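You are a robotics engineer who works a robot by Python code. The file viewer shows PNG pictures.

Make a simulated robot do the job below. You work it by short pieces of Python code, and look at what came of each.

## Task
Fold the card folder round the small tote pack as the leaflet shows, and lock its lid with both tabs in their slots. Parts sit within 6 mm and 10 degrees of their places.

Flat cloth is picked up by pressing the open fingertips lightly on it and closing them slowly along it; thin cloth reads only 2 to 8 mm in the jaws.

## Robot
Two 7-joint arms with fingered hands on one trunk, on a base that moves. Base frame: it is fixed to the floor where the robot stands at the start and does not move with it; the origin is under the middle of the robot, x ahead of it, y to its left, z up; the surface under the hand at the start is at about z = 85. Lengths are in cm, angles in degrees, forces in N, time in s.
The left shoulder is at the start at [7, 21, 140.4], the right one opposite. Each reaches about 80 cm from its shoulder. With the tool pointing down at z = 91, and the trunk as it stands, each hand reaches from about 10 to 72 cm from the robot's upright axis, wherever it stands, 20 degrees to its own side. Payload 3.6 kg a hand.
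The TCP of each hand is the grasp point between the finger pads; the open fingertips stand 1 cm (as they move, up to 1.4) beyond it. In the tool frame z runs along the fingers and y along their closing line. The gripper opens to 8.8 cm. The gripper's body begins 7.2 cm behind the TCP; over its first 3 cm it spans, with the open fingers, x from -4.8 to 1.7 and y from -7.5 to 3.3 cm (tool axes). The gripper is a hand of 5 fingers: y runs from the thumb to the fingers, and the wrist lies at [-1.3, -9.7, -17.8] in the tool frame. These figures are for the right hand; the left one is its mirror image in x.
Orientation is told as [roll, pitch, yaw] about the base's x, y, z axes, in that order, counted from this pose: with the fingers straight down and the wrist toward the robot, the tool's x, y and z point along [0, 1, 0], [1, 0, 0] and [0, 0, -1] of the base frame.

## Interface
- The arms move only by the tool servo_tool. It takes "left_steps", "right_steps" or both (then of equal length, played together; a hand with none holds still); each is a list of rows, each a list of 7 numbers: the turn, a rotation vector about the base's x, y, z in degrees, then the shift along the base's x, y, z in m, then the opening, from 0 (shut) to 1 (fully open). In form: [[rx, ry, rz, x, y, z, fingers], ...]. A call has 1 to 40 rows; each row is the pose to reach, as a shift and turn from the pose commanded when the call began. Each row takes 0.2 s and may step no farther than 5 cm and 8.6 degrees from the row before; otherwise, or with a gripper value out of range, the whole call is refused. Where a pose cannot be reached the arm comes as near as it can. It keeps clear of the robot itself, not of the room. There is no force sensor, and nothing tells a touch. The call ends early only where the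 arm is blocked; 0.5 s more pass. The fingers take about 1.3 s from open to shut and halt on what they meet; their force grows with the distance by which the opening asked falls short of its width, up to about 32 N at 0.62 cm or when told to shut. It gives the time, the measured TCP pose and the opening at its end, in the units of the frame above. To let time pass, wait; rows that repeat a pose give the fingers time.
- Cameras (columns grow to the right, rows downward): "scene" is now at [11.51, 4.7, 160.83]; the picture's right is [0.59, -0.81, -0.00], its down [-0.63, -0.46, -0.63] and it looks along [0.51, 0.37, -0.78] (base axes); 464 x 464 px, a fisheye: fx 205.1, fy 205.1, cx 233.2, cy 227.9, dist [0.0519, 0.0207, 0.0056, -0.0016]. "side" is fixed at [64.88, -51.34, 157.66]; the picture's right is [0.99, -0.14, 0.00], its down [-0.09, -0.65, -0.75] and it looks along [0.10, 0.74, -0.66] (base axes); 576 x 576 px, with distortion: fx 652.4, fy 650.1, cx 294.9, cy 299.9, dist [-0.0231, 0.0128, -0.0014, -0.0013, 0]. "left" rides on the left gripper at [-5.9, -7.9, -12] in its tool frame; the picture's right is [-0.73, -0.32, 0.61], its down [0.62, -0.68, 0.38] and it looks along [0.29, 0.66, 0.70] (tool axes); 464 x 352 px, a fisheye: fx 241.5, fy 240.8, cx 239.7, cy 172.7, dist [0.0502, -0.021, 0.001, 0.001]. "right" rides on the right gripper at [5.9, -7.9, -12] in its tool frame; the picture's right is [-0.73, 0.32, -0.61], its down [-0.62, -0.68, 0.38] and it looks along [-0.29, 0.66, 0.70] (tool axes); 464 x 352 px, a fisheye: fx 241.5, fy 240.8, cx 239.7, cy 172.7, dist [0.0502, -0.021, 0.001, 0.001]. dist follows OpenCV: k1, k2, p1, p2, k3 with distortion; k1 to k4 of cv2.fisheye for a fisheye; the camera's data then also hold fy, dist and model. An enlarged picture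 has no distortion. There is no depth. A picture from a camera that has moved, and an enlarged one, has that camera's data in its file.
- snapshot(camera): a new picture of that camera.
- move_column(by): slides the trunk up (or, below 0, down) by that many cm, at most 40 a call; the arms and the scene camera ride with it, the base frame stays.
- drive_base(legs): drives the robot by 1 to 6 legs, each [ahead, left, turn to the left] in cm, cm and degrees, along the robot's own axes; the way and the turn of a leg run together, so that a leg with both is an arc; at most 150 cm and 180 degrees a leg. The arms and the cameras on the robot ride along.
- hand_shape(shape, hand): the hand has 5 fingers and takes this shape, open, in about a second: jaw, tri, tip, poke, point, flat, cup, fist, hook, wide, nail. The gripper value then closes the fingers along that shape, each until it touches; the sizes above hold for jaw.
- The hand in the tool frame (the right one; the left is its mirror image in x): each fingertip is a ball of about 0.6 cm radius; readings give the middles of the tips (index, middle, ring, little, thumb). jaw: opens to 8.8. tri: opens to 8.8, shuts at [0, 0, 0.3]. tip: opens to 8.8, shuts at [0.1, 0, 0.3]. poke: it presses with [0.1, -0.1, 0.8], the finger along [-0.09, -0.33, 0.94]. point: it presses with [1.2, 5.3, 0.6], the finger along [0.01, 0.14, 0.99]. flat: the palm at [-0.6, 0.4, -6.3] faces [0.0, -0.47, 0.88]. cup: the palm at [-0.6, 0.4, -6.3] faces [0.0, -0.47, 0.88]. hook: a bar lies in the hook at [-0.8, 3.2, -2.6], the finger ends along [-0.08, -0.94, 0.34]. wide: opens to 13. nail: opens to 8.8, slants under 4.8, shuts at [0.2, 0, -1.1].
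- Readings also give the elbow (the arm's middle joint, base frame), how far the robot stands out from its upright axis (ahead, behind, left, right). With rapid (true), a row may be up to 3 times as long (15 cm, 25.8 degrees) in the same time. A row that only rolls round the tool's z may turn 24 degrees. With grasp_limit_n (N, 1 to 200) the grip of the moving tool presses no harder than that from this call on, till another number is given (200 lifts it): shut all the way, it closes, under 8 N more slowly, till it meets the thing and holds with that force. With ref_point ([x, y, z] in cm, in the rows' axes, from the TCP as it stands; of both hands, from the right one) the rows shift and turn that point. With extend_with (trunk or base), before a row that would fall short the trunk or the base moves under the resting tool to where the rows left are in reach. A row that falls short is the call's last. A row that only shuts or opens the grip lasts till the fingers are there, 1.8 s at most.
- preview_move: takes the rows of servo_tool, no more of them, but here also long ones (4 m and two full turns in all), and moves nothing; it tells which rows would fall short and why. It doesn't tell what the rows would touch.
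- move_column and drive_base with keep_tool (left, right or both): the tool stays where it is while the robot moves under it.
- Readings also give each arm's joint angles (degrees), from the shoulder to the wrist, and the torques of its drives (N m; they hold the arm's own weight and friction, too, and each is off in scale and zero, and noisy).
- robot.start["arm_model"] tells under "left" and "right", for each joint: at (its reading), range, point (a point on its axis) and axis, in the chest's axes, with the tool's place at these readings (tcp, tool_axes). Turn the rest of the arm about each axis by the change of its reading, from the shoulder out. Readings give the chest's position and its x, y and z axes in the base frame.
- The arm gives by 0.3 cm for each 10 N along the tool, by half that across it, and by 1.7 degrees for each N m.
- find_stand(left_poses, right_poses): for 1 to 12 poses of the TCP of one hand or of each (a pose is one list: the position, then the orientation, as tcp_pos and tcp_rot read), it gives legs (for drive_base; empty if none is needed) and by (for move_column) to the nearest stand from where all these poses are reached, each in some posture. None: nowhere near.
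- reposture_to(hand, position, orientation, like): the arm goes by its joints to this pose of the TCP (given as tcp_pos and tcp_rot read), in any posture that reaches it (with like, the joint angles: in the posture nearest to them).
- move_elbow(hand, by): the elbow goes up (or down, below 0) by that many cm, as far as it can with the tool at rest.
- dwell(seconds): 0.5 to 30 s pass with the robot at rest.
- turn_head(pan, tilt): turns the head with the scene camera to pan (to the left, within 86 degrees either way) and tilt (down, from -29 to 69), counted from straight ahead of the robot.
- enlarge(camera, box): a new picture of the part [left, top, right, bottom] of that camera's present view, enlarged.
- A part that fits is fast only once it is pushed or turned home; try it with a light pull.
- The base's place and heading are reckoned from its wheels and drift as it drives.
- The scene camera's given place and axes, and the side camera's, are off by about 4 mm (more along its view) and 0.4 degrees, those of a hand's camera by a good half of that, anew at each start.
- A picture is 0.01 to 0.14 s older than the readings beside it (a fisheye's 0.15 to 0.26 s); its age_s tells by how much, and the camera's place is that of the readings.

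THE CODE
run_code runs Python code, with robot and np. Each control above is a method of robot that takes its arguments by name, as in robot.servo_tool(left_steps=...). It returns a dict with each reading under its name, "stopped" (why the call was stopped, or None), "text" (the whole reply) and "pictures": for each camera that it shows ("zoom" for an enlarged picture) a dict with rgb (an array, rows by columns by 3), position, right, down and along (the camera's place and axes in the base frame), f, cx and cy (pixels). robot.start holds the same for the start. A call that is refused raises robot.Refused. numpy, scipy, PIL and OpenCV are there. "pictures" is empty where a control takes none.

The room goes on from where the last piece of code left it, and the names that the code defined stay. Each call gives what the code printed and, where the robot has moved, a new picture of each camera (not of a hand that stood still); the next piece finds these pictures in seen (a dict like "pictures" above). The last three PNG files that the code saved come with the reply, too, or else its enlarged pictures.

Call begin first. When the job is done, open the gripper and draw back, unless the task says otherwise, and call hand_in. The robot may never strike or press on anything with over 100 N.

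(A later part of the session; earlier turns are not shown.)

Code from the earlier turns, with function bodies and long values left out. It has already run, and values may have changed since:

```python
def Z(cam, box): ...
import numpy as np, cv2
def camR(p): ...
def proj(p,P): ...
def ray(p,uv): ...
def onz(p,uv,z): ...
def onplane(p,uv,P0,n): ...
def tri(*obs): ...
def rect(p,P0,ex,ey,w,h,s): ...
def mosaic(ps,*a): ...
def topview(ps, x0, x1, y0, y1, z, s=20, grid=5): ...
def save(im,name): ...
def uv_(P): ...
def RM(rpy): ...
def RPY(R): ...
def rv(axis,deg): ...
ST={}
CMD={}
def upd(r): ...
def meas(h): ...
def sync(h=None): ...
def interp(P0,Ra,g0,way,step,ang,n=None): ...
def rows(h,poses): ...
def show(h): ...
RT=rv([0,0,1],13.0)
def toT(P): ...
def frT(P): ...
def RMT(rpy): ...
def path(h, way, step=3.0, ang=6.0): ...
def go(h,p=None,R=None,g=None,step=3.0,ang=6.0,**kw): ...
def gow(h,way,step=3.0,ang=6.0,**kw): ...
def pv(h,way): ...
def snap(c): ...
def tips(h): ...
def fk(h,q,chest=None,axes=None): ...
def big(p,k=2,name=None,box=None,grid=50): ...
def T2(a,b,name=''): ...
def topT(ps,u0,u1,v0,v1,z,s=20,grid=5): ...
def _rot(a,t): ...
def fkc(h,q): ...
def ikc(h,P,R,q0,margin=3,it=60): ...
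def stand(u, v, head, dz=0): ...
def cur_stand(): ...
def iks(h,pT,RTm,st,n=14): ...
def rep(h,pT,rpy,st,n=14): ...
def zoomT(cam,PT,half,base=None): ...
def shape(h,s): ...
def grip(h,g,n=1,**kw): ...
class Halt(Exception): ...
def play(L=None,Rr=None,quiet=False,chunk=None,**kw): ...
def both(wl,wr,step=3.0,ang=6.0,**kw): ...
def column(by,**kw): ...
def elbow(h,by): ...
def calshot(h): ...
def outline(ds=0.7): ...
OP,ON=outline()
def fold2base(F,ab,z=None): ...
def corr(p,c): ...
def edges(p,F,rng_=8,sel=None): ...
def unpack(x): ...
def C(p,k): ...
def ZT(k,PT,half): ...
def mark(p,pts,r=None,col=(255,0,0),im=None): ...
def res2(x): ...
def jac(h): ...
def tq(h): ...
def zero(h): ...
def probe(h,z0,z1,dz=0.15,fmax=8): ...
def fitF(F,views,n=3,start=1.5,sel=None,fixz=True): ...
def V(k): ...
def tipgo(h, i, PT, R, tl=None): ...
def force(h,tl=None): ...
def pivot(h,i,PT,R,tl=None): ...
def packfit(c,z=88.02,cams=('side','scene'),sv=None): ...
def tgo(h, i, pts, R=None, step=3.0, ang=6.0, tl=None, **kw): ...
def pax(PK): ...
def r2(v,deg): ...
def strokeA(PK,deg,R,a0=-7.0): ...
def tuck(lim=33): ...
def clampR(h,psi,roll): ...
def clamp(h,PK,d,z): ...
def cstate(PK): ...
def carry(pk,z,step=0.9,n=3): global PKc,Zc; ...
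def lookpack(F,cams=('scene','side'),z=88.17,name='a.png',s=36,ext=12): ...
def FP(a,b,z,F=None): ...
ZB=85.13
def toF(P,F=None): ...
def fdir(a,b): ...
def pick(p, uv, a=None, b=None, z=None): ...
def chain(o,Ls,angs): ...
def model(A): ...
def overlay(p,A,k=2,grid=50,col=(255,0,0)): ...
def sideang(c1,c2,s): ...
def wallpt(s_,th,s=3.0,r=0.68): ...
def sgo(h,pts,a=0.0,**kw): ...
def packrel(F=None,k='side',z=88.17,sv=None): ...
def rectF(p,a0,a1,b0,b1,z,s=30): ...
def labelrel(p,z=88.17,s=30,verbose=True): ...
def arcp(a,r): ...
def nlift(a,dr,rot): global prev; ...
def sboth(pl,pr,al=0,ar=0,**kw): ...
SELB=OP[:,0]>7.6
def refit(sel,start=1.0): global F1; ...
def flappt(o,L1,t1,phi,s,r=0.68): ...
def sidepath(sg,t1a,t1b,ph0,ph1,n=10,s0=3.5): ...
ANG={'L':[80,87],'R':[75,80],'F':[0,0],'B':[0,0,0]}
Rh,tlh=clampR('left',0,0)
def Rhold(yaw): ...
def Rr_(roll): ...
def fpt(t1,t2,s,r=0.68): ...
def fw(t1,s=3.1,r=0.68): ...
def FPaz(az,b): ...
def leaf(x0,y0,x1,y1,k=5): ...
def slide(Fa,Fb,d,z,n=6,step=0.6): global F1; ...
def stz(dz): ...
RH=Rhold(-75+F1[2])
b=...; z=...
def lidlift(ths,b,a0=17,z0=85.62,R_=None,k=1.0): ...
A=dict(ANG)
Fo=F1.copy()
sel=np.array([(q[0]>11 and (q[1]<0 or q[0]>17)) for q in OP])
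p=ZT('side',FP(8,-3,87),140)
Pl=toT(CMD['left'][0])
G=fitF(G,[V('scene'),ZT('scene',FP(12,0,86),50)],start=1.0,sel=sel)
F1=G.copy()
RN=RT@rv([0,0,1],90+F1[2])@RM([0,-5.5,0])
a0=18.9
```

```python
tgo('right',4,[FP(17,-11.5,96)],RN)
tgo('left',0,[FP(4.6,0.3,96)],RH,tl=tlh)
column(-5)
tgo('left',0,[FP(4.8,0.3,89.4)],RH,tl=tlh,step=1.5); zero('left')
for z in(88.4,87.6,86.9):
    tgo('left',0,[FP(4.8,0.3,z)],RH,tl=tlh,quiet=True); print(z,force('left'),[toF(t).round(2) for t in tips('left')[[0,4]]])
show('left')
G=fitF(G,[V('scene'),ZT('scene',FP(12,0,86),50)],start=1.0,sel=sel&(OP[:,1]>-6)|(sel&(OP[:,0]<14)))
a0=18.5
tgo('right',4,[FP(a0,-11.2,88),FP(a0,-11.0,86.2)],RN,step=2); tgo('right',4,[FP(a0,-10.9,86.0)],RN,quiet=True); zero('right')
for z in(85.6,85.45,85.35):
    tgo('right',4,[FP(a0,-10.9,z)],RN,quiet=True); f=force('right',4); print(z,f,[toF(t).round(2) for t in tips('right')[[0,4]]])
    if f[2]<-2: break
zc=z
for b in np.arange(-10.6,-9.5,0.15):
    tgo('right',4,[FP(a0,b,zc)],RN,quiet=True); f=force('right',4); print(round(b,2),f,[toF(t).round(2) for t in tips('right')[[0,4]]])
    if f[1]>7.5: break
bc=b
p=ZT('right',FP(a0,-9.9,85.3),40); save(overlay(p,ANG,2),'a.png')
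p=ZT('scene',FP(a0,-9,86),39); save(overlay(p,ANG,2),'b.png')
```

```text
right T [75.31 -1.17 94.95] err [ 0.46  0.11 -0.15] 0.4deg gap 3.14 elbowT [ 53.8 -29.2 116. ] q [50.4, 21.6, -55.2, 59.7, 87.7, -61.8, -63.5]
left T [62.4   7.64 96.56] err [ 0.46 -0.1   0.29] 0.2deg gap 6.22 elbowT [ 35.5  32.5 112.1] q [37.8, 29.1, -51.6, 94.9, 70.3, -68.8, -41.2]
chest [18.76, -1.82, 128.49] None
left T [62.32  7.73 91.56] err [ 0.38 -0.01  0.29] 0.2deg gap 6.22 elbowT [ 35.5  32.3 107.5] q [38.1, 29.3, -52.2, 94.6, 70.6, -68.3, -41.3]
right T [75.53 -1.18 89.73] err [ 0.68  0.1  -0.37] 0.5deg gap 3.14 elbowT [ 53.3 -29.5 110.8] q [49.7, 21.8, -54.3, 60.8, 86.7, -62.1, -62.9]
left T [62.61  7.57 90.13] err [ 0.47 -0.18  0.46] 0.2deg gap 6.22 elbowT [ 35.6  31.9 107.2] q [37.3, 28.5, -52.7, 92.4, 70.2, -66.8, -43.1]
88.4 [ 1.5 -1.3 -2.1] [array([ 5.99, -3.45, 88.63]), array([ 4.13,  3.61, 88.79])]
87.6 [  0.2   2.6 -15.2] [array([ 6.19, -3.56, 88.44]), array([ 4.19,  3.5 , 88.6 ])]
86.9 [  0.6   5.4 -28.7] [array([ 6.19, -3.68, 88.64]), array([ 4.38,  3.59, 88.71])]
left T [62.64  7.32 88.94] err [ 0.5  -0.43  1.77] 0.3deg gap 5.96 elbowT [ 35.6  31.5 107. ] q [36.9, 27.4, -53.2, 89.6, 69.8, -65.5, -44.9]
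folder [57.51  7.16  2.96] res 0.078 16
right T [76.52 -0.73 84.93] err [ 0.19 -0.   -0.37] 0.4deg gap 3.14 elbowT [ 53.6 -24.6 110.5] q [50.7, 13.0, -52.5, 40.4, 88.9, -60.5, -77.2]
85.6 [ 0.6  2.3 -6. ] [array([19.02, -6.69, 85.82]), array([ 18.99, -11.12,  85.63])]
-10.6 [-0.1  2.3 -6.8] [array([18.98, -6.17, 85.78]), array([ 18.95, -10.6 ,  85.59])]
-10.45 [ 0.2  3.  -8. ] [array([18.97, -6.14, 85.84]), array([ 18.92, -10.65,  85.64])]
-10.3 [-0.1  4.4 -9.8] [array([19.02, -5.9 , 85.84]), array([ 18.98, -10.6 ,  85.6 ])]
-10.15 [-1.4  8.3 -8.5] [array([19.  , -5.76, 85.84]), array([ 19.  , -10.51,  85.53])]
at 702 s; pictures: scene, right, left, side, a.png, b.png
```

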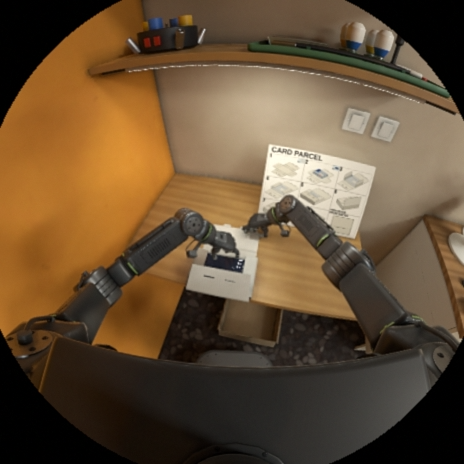

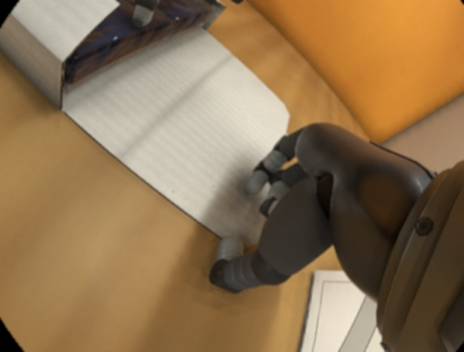

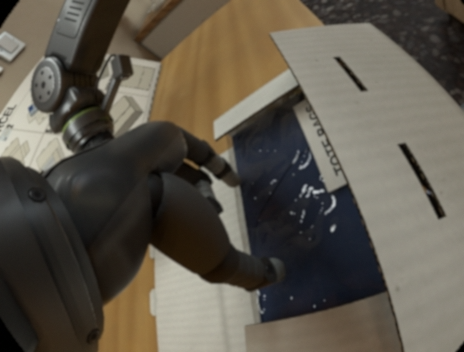

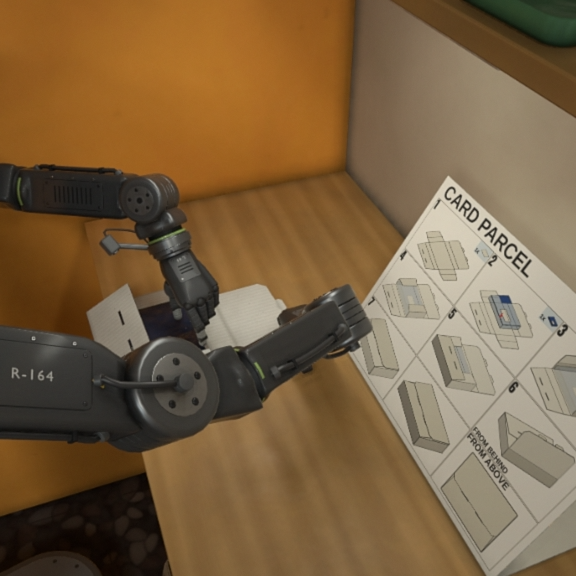

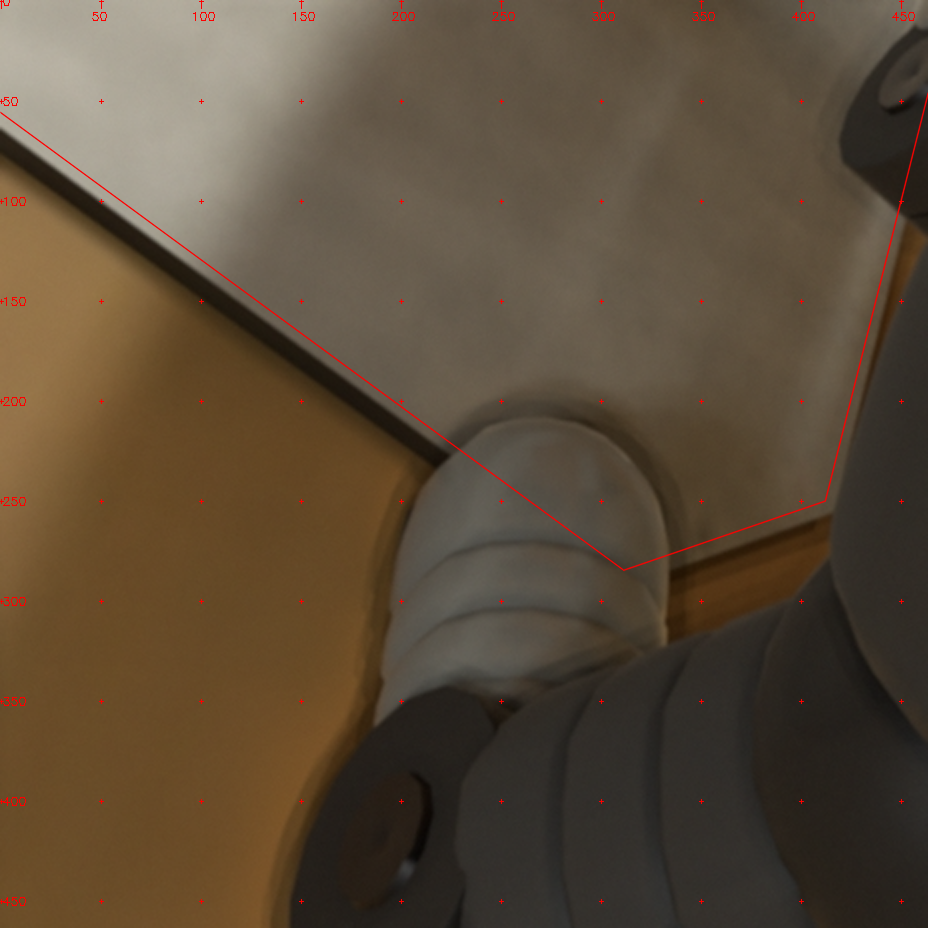

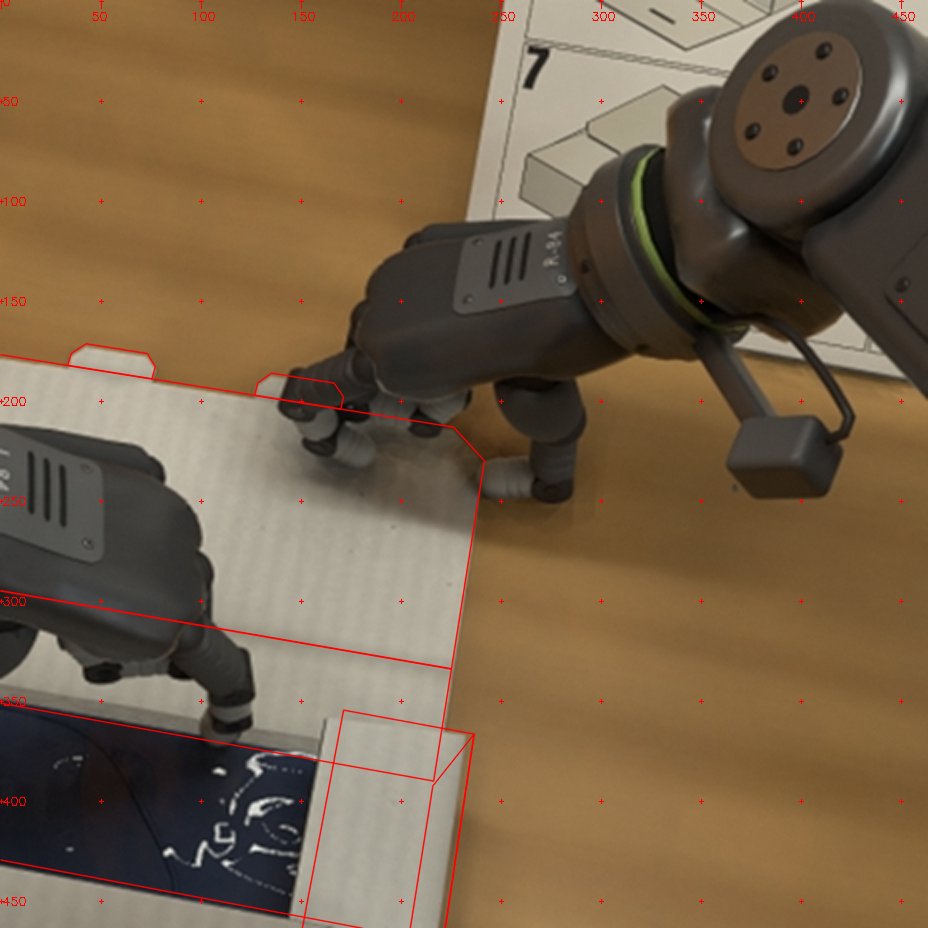

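```python
def fix(h,d): CMD[h]=(CMD[h][0]+frT(d),CMD[h][1])
fix('right',[0.45,0,-0.37]); fix('left',[0.46,-0.1,0.3])
w=[]
a0=18.95; z0=85.6
for th in [0,2,4,7,10,14,18,22,26,30,34,38,42,46,49]:
    t=np.radians(th); d=np.array([a0-7.37,z0-ZB]); q=np.array([d[0]*np.cos(t)-d[1]*np.sin(t),d[0]*np.sin(t)+d[1]*np.cos(t)])
    w.append((FP(7.37+q[0],-10.12+0.25*min(1,th/30),ZB+q[1]),rv(frT(fdir(0,1)),-th)@RN))
tgo('right',4,w,step=2,ang=5)
print(force('right',4),[toF(t).round(2) for t in tips('right')[[0,4]]])
A=dict(ANG); A['B']=[49,0,0]
p=ZT('right',FP(15,-9.9,93),120); save(overlay(p,A,2),'a.png')
p=ZT('scene',FP(10,-3,88),60); save(overlay(p,A,2),'b.png')
```

```text
right T [72.84  0.68 93.85] err [-0.05  0.06  0.14] 0.4deg gap 3.16 elbowT [ 46.7 -36.2 105.6] q [30.3, 31.7, -53.7, 101.4, 26.6, -35.1, -41.4]
[-3.7 -4.5  4.3] [array([14.33, -5.05, 94.53]), array([14.45, -9.41, 94.43])]
at 707 s; pictures: scene, right, side, a.png, b.png
```

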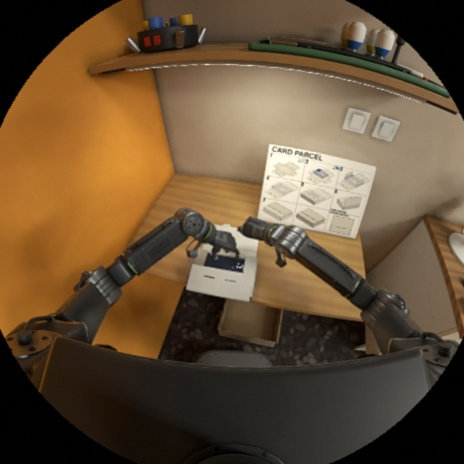

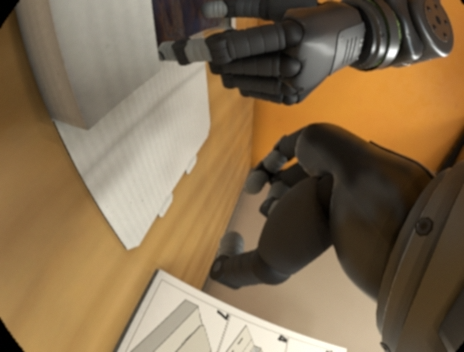

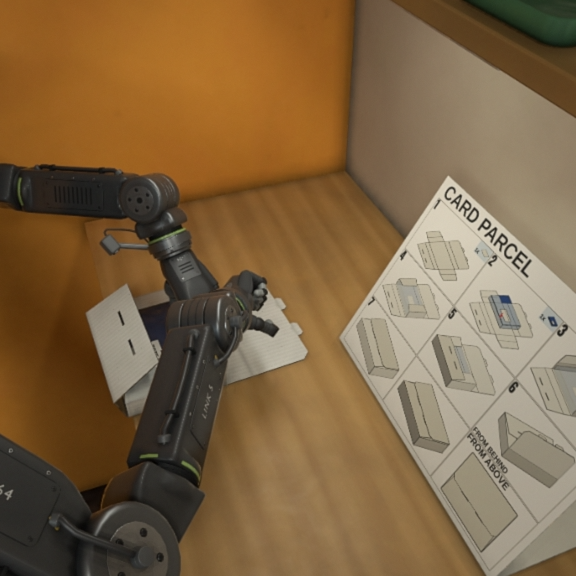

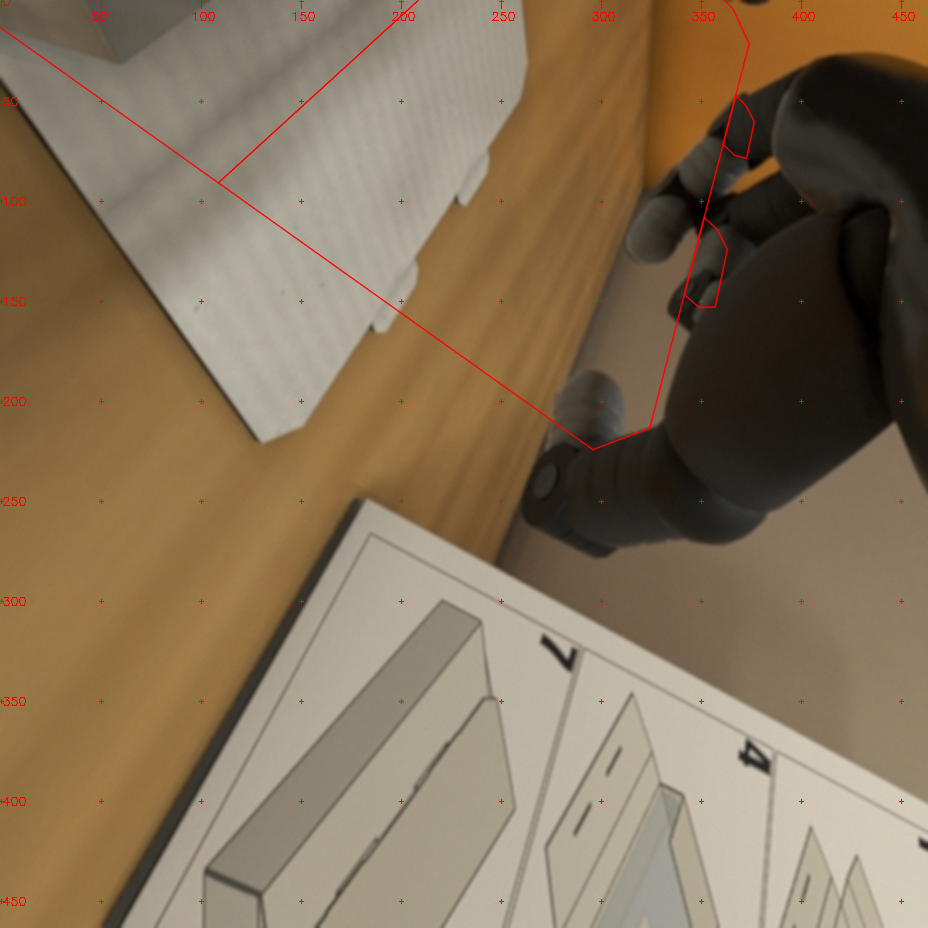

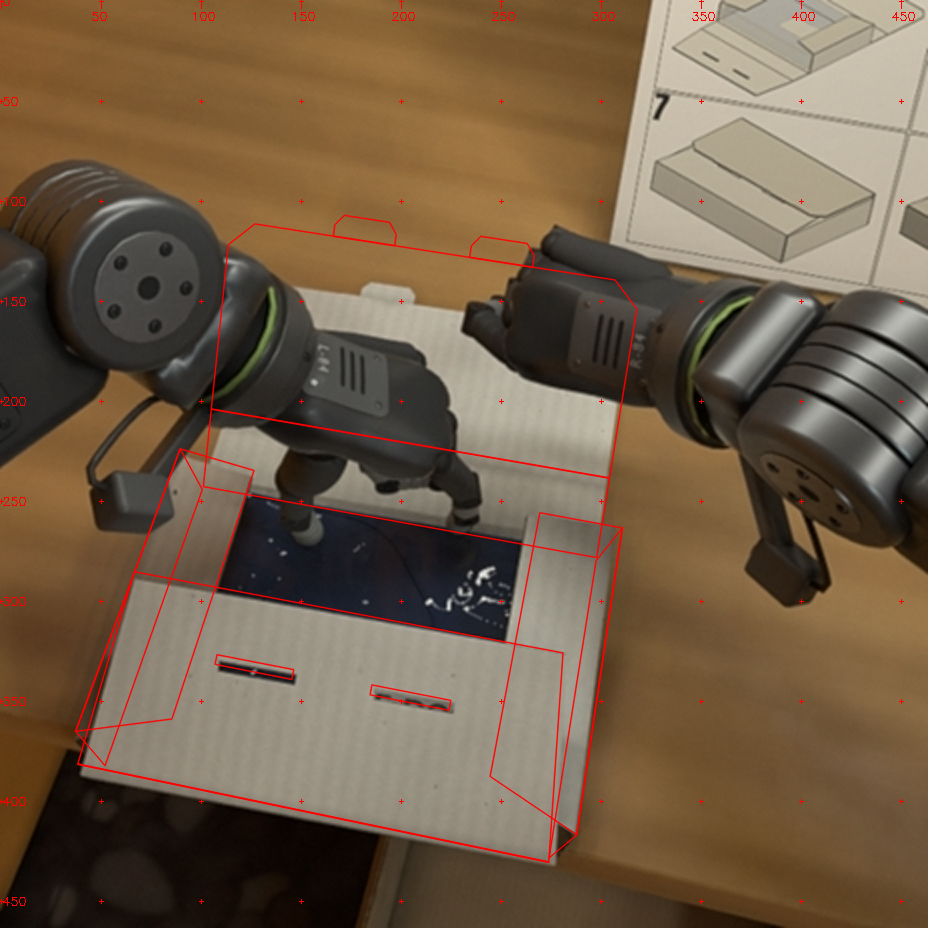

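```python
go('right',toT(CMD['right'][0])+[-3,-12,3])
tgo('left',0,[FP(4.8,0.3,97)],RH,tl=tlh)
column(12)
shape('right','tip'); grip('right',1.0)
RU=clampR('right',25,50)[0]
go('right',[66,-14,100],RU)
go('left',[56,18,104],RH)
refit(SELB,1.0)
p=ZT('scene',FP(5,0,87),60); save(overlay(p,ANG,2),'a.png')
p=ZT('side',FP(5,0,87),140); save(overlay(p,ANG,2),'b.png')
F2=F1.copy(); F2[0]=54.6
rep('left',FP(-8.3,0,90,F2),RT.T@RH,cur_stand()); rep('left',FP(4.6,0,88.4,F2),RT.T@RH,cur_stand())
for q in(FP(18,-9,85.8,F2),FP(13,-9,94,F2),FP(14,-3,85.8)): rep('right',tipgo('right',0,q,RU),RT.T@RU,cur_stand())
print((np.array(ST['right_fingertips'])-ST['right_fingertips'][0])@(RT.T@RU).T)
```

```text
right T [ 69.69 -11.3   96.96] err [-0.19  0.08  0.25] 0.4deg gap 3.16 elbowT [ 42.5 -47.3 111.8] q [23.3, 56.7, -49.3, 118.4, 35.8, -27.8, -39.8]
left T [62.15  7.73 97.23] err [ 0.01 -0.02 -0.04] 0.2deg gap 6.2 elbowT [ 37.2  34.8 111.2] q [46.9, 33.9, -56.9, 101.4, 76.5, -69.1, -33.4]
chest [18.68, -1.83, 140.43] None
left T [ 62.24   7.69 109.11] err [ 0.11 -0.06 -0.16] 0.2deg gap 6.2 elbowT [ 36.7  34.9 123.5] q [47.0, 34.1, -57.3, 101.1, 76.6, -68.7, -33.6]
right T [ 69.94 -11.21 108.81] err [0.05 0.17 0.1 ] 0.4deg gap 3.16 elbowT [ 42.5 -47.4 124. ] q [23.3, 57.0, -49.6, 118.7, 35.0, -27.7, -38.9]
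right T [ 65.76 -13.96 100.01] err [-0.24  0.04  0.01] 0.2deg gap 8.27 elbowT [ 40.1 -46.1 120.5] q [13.0, 51.0, -38.9, 91.8, 107.3, -33.6, -7.9]
left T [ 55.94  18.08 103.84] err [-0.06  0.08 -0.16] 0.2deg gap 6.2 elbowT [ 26.1  37.  118.8] q [20.5, 41.9, -31.8, 105.9, 75.6, -75.5, -52.2]
folder [57.23  7.35  2.94] res 0.087 144
left [46.3  6.9 90. ] [ -0.  -0. -73.] 13 elbow [ 16.  21. 110.] [ 38.  37. 127.] q [ -11.   12.  -19.  105. -137.   75.  111.] [  62.   39. -123.  105.   39.  -15.    9.]
left [59.2  7.6 88.4] [ -0.  -0. -73.] 12 elbow [ 29.  21. 111.] [ 39.  33. 123.] q [  14.    7.  -23.   75. -132.   71.  107.] [  53.   29. -100.   75.   99.  -28.  -56.]
right [68.6 -2.9 85.8] [50.  0. 25.] 14 elbow [ 48. -30. 117.] [ 42. -19. 114.] q [ 35.  22. -73.  41. 155. -30. -55.] [ 24.  -9.  35.  41.  43. -64. -48.]
right [63.7 -3.1 94. ] [50.  0. 25.] 12 elbow [ 45. -40. 119.] [ 33. -17. 111.] q [ 28.  40. -68.  83. 109. -15.  -6.] [  6. -16.  22.  83.  43. -76. -27.]
right [67.   2.9 85.8] [50.  0. 25.] 13 elbow [ 51. -27. 119.] [ 41. -15. 114.] q [  47.   16. -108.   43.   32.   23.   96.] [ 24. -17.  40.  43.  36. -60. -49.]
[[ 0.00000000e+00  0.00000000e+00  0.00000000e+00]
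 [-3.16758197e+00 -5.41211154e+00  2.06726224e+00]
 [-2.87868886e+00 -6.92112730e+00  1.41433637e+00]
 [-2.45298295e+00 -7.86534298e+00  1.08247610e+00]
 [-8.99987362e+00 -4.19670999e+00  2.83498246e-17]]
at 726 s; pictures: scene, right, left, side, a.png, b.png
```

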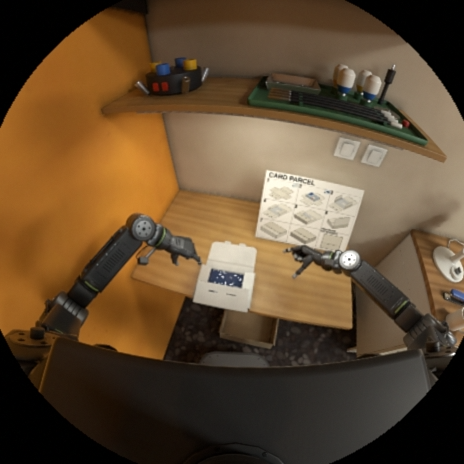

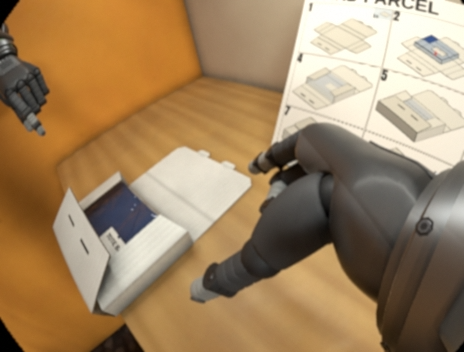

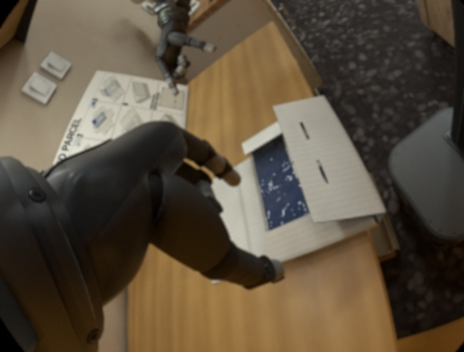

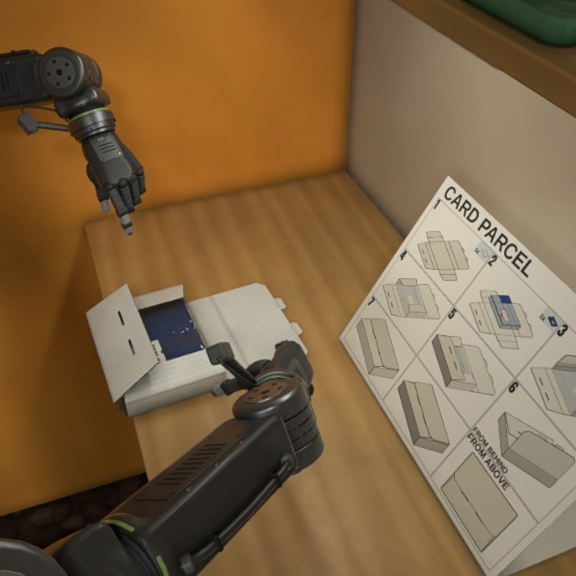

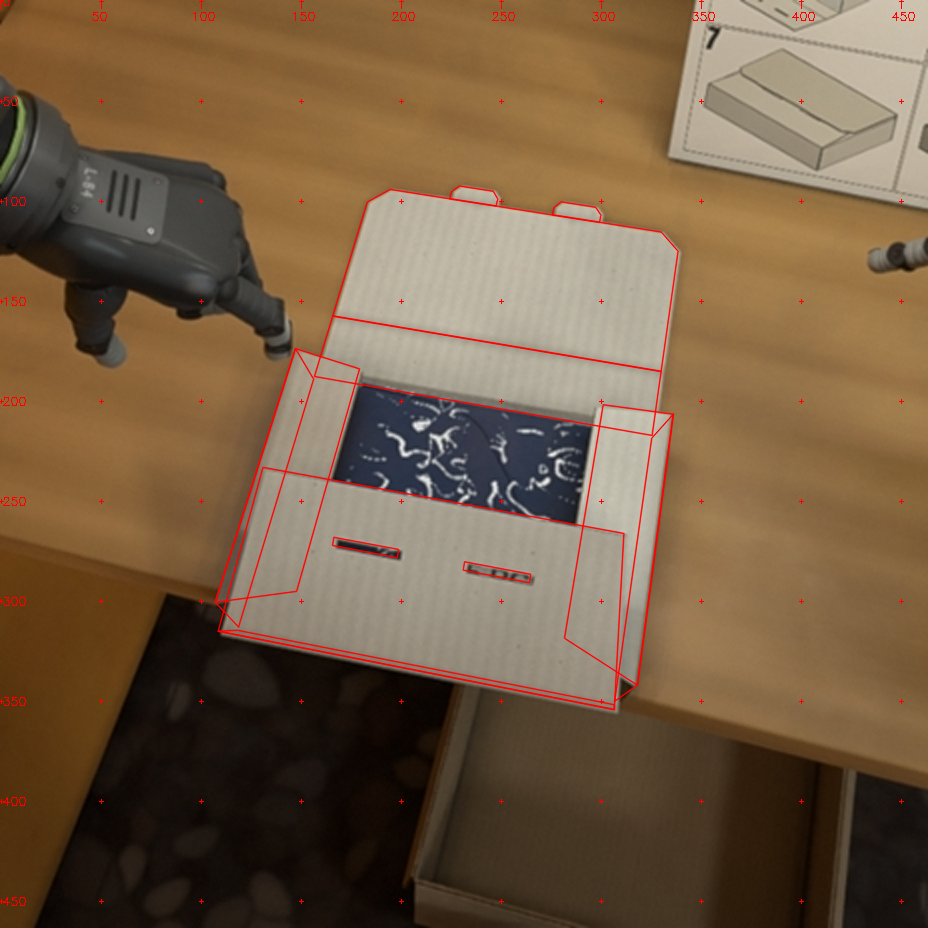

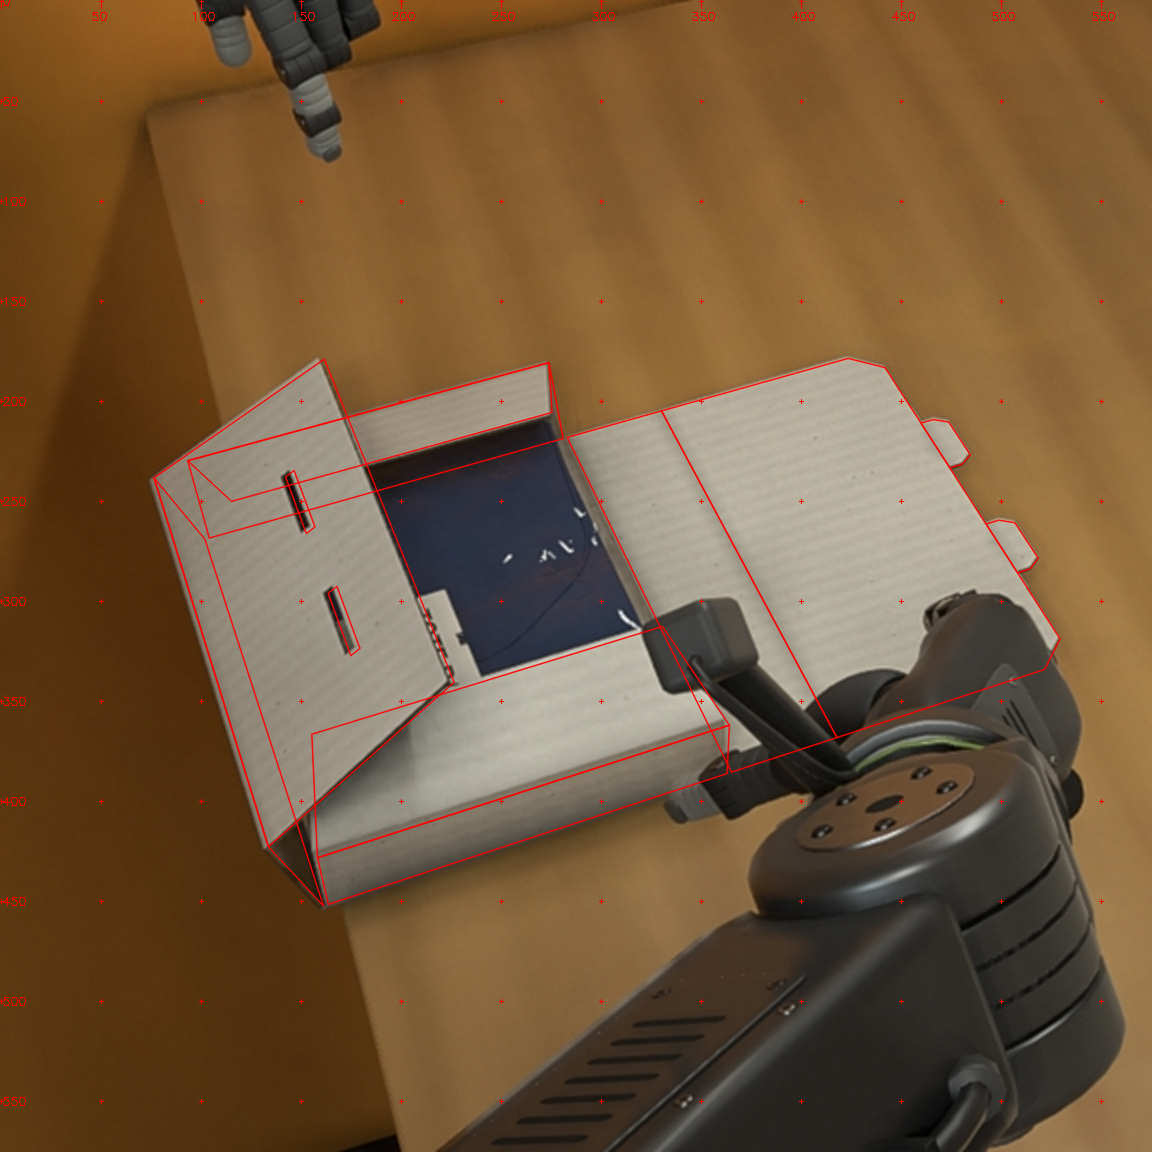

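```python
tl2=(np.array(ST['right_fingertips'][0])+np.array(ST['right_fingertips'][4]))/2
def drag(Fa,Fb,ab,z,R,tl,h='right',n=5):
    global F1
    w=[(FP(ab[0],ab[1],z,Fa+(Fb-Fa)*s),rv([0,0,1],(Fb[2]-Fa[2])*s)@R) for s in np.linspace(0,1,n+1)[1:]]
    tgo(h,0,w,tl=tl,step=0.6,ang=1.5); F1=Fb.copy(); return w[-1][1]
ab=(14.8,-1.5)
tgo('right',0,[FP(*ab,95),FP(*ab,86.8)],RU,tl=tl2,step=2); zero('right')
for z in np.arange(86.2,85.2,-0.15):
    tgo('right',0,[FP(*ab,z)],RU,tl=tl2,quiet=True); f=force('right'); print(round(z,2),f,tips('right')[:,2].round(2))
    if f[2]<-6: break
F2=F1.copy(); F2[0]=54.7; F2[2]=0.7
R2=drag(F1.copy(),F2,ab,z,RU,tl2)
tgo('right',0,[FP(*ab,92)],R2,tl=tl2,step=2)
tgo('right',0,[FP(18,-15,92)],RU)
refit(SELB&((OP[:,1]>-8)|(OP[:,0]<0)),1.0)
p=ZT('scene',FP(5,0,87),60); save(overlay(p,ANG,2),'a.png')
p=ZT('side',FP(5,0,87),140); save(overlay(p,ANG,2),'b.png')
```

```text
MSG ['right hand out of reach, approached as far as the arm can: row 17 (row 17: the arm is stretched; short by 1.1 cm and 0.0 degrees)']
right T [72.04  6.76 88.19] err [-0.15  0.2   1.36] 0.3deg gap 8.27 elbowT [ 49.4 -17.9 118.9] q [41.0, -2.9, -32.0, 11.5, 109.9, -39.4, -51.0]
Traceback (most recent call last):
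  File "code108", line 7, in <module>
    tgo('right',0,[FP(*ab,95),FP(*ab,86.8)],RU,tl=tl2,step=2); zero('right')
    ~~~^^^^^^^^^^^^^^^^^^^^^^^^^^^^^^^^^^^^^^^^^^^^^^^^^^^^^^
  File "code36", line 8, in tgo
    return gow(h,way,step,ang,**kw)
Halt: None
at 730 s; pictures: scene, right, side
```

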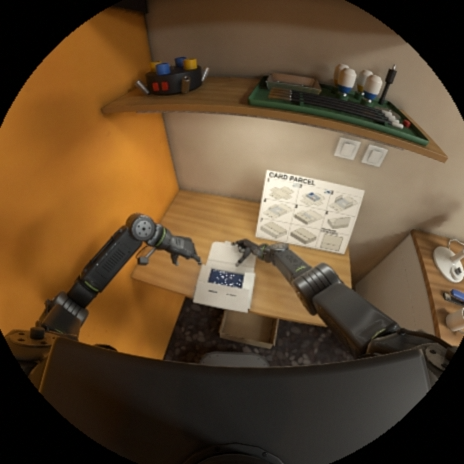

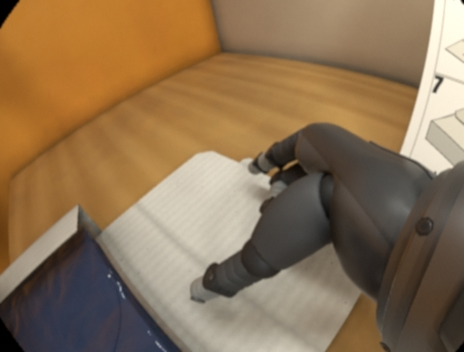

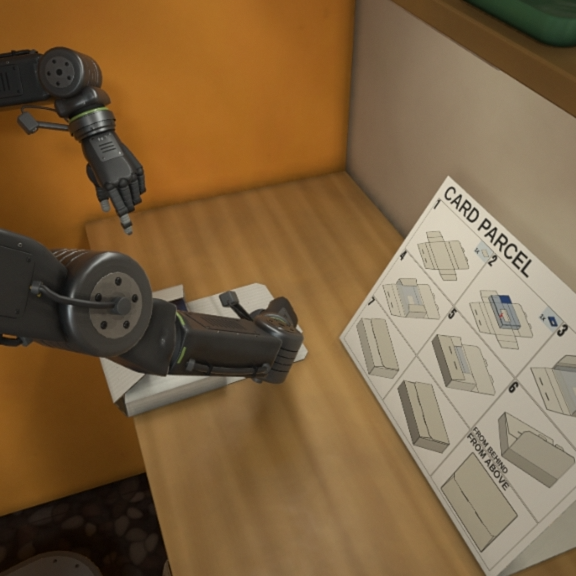

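```python
tgo('right',0,[FP(*ab,95)],RU,tl=tl2,step=2)
go('left',toT(CMD['left'][0])+[2,-3,2])
column(-5)
def refix(h):
    e=toT(meas(h)[0]-CMD[h][0])
    if np.linalg.norm(e)>0.3: fix(h,e); print('fixed',h,e.round(2))
refix('right'); refix('left')
tgo('right',0,[FP(*ab,86.8)],RU,tl=tl2,step=2); zero('right')
for z in np.arange(86.2,85.0,-0.15):
    tgo('right',0,[FP(*ab,z)],RU,tl=tl2,quiet=True); f=force('right'); print(round(z,2),f,tips('right')[:,2].round(2))
    if f[2]<-6: break
F2=F1.copy(); F2[0]=54.7; F2[2]=0.7
R2=drag(F1.copy(),F2,ab,z,RU,tl2)
tgo('right',0,[FP(*ab,90)],R2,tl=tl2,step=2)
tgo('right',0,[FP(18,-15,90)],RU)
refit(SELB&((OP[:,1]>-8)|(OP[:,0]<0)),1.0)
p=ZT('scene',FP(5,0,87),66); save(overlay(p,ANG,2),'a.png')
p=ZT('side',FP(5,0,87),140); save(overlay(p,ANG,2),'b.png')
```

```text
right T [72.35  6.58 94.82] err [ 0.16  0.02 -0.21] 0.3deg gap 8.27 elbowT [ 47.6 -26.9 116.6] q [34.0, 14.8, -49.9, 55.3, 93.3, -30.7, -6.3]
left T [ 57.86  15.03 106.09] err [-0.14  0.03  0.09] 0.3deg gap 6.2 elbowT [ 29.2  35.6 119. ] q [26.2, 38.2, -35.2, 106.6, 73.4, -77.7, -45.9]
chest [18.62, -1.72, 135.48] None
left T [ 57.76  15.12 101.03] err [-0.24  0.12  0.03] 0.2deg gap 6.2 elbowT [ 29.2  36.1 114.2] q [26.3, 38.5, -35.5, 106.3, 73.7, -77.2, -46.2]
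right T [72.24  6.45 89.91] err [ 0.06 -0.11 -0.12] 0.3deg gap 8.27 elbowT [ 48.  -27.3 111.5] q [34.4, 15.1, -51.0, 55.1, 94.5, -30.1, -6.6]
right T [72.42  6.61 86.56] err [ 0.23  0.05 -0.27] 0.3deg gap 8.27 elbowT [ 47.6 -23.9 111.8] q [34.2, 8.7, -44.8, 41.9, 100.9, -33.0, -22.6]
86.2 [ 0.1  0.6 -2.8] [86.25 88.31 87.66 87.33 86.24]
86.05 [-1.2  0.5 -6. ] [86.12 88.2  87.55 87.23 86.09]
85.9 [-2.3 -0.6 -6.8] [86.09 88.17 87.53 87.21 86.04]
right T [69.88  5.94 86.08] err [ 0.26 -0.03  0.15] 0.9deg gap 8.27 elbowT [ 45.5 -27.  109.8] q [28.7, 13.7, -48.7, 54.2, 94.6, -26.1, -11.9]
right T [69.76  6.   89.89] err [ 0.14  0.02 -0.14] 0.3deg gap 8.27 elbowT [ 46.4 -30.3 110.8] q [30.9, 20.6, -55.4, 66.8, 84.8, -23.9, 8.3]
right T [68.62 -9.56 90.01] err [ 0.13  0.02 -0.02] 0.2deg gap 8.27 elbowT [ 42.5 -39.8 112. ] q [19.2, 37.7, -41.8, 75.1, 106.0, -35.3, -15.4]
folder [56.75  7.11  0.56] res 0.049 91
at 742 s; pictures: scene, right, left, side, a.png, b.png
```

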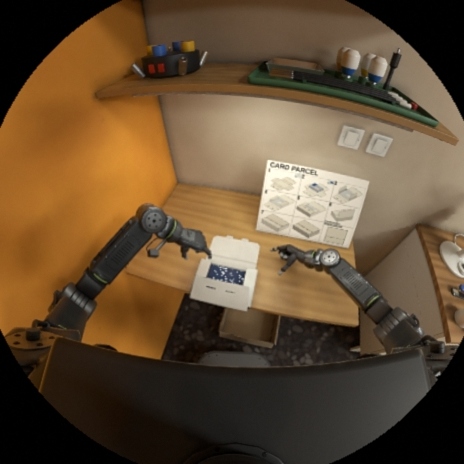

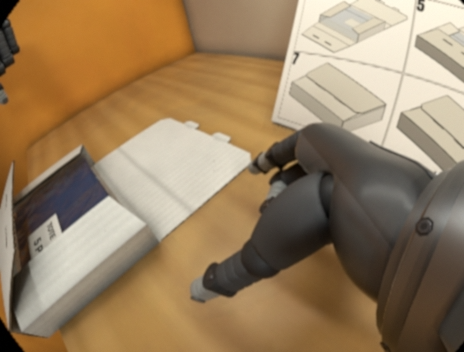

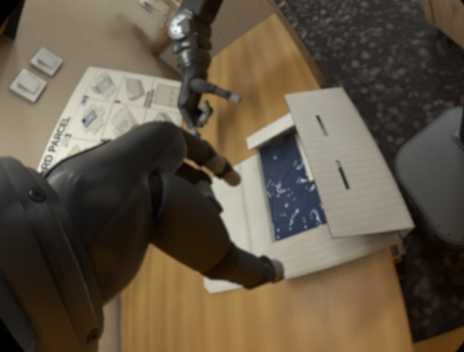

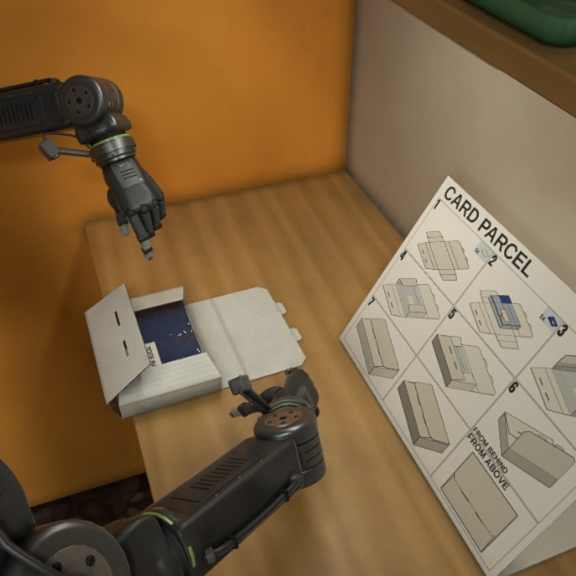

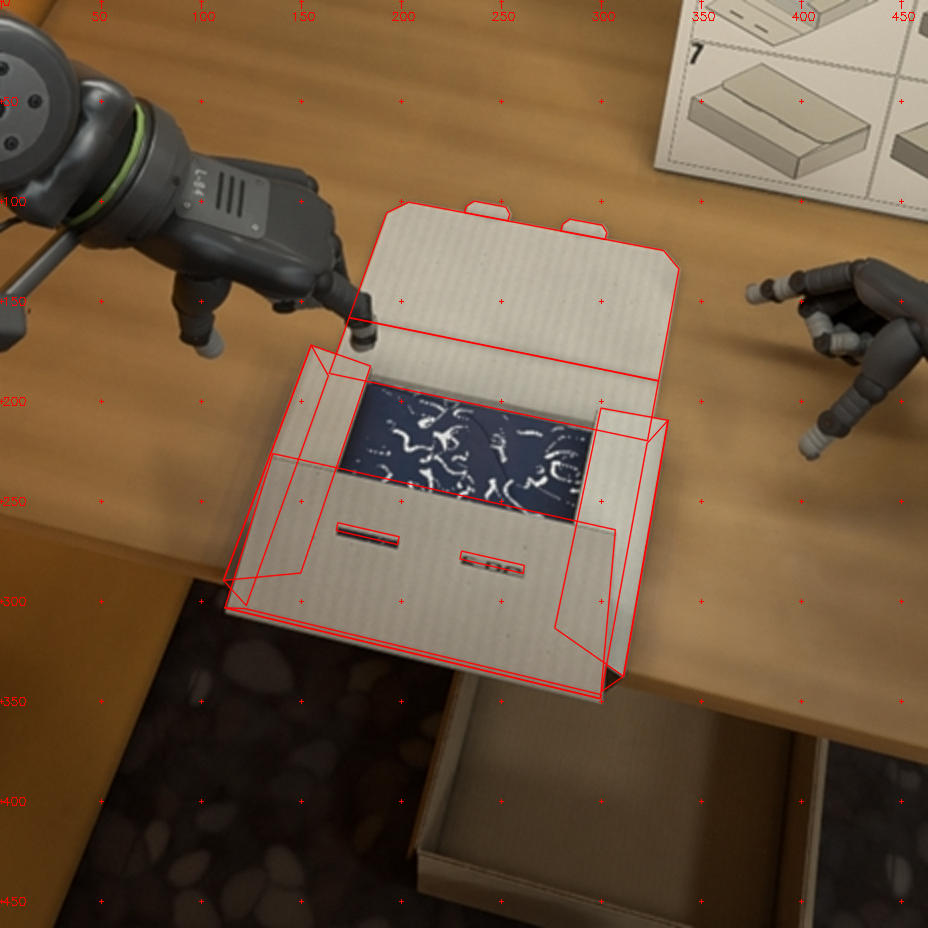

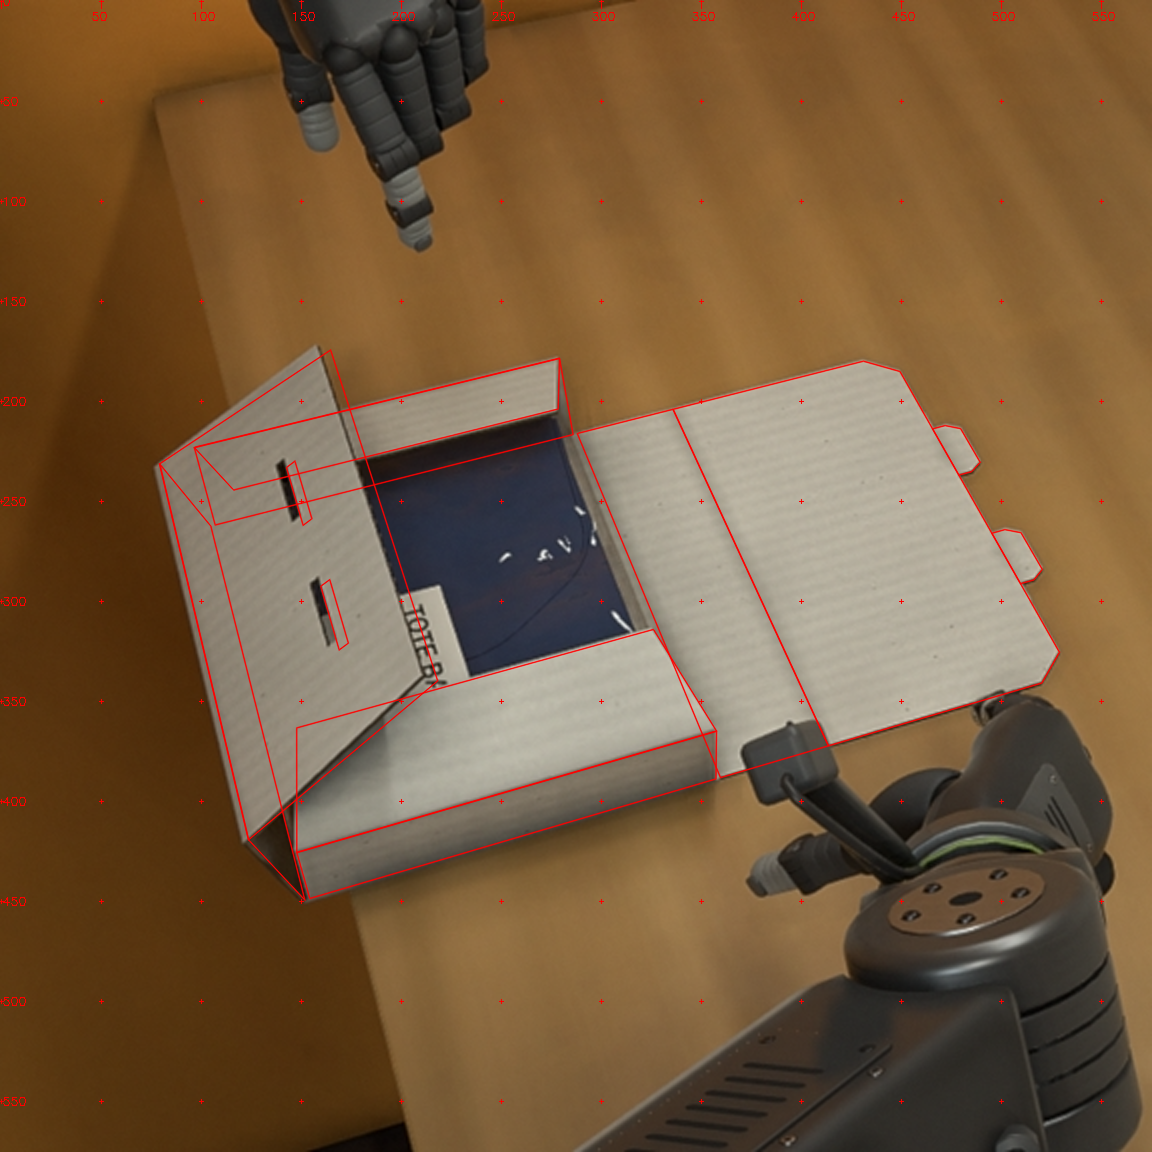

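```python
RD=clampR('right',30,22)[0]
ab=(14.3,-1.0)
tgo('right',0,[FP(16,-8,93)],RD,tl=tl2); tgo('right',0,[FP(*ab,92),FP(*ab,86.8)],RD,tl=tl2,step=2); zero('right')
for z in np.arange(86.2,85.0,-0.15):
    tgo('right',0,[FP(*ab,z)],RD,tl=tl2,quiet=True); f=force('right'); print(round(z,2),f,tips('right')[:,2].round(2))
    if f[2]<-6: break
F2=F1.copy(); F2[0]=54.7; F2[2]=0.5
R2=drag(F1.copy(),F2,ab,z,RD,tl2); print(force('right'))
tgo('right',0,[FP(*ab,91)],R2,tl=tl2,step=2)
tgo('right',0,[FP(18,-15,91)],RU)
refit(SELB&((OP[:,1]>-8)|(OP[:,0]<0)),1.0)
p=ZT('scene',FP(5,0,87),66); save(overlay(p,ANG,2),'a.png')
p=ZT('side',FP(5,0,87),140); save(overlay(p,ANG,2),'b.png')
```

```text
right T [73.01 -0.69 93.08] err [0.09 0.06 0.01] 0.1deg gap 8.27 elbowT [ 49.7 -34.3 114.5] q [39.2, 29.7, -59.9, 80.8, 50.8, -40.9, 30.1]
right T [71.18  6.27 86.93] err [0.03 0.04 0.06] 0.1deg gap 8.27 elbowT [ 49.1 -26.7 112.3] q [38.1, 15.7, -63.6, 64.6, 43.7, -33.4, 31.6]
86.2 [ 1.7  2.8 -3.3] [86.32 89.81 89.93 90.09 86.31]
86.05 [ 1.5  1.4 -2.1] [86.11 89.59 89.71 89.87 86.09]
85.9 [ 1.9  2.6 -3.2] [85.85 89.34 89.46 89.62 85.84]
85.75 [-0.9  0.3 -2.1] [85.79 89.37 89.49 89.65 85.87]
85.6 [ 0.8  3.5 -9.3] [85.73 89.32 89.44 89.59 85.8 ]
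right T [69.18  6.29 85.93] err [0.07 0.07 0.26] 0.2deg gap 7.79 elbowT [ 47.8 -27.5 111.5] q [35.1, 16.2, -62.9, 67.3, 39.6, -33.6, 34.2]
[-3.   1.9 -7.9]
right T [69.32  6.12 90.88] err [ 0.22 -0.09 -0.19] 0.2deg gap 7.92 elbowT [ 48.7 -29.4 112.6] q [36.8, 20.7, -62.1, 79.4, 37.4, -41.8, 40.4]
right T [68.85 -9.96 91.27] err [ 0.19 -0.03 -0.03] 0.3deg gap 8.03 elbowT [ 43.1 -41.3 113.4] q [21.5, 41.1, -45.9, 77.8, 109.5, -33.3, -14.4]
folder [56.72  7.11  0.58] res 0.058 92
at 757 s; pictures: scene, right, side, a.png, b.png
```

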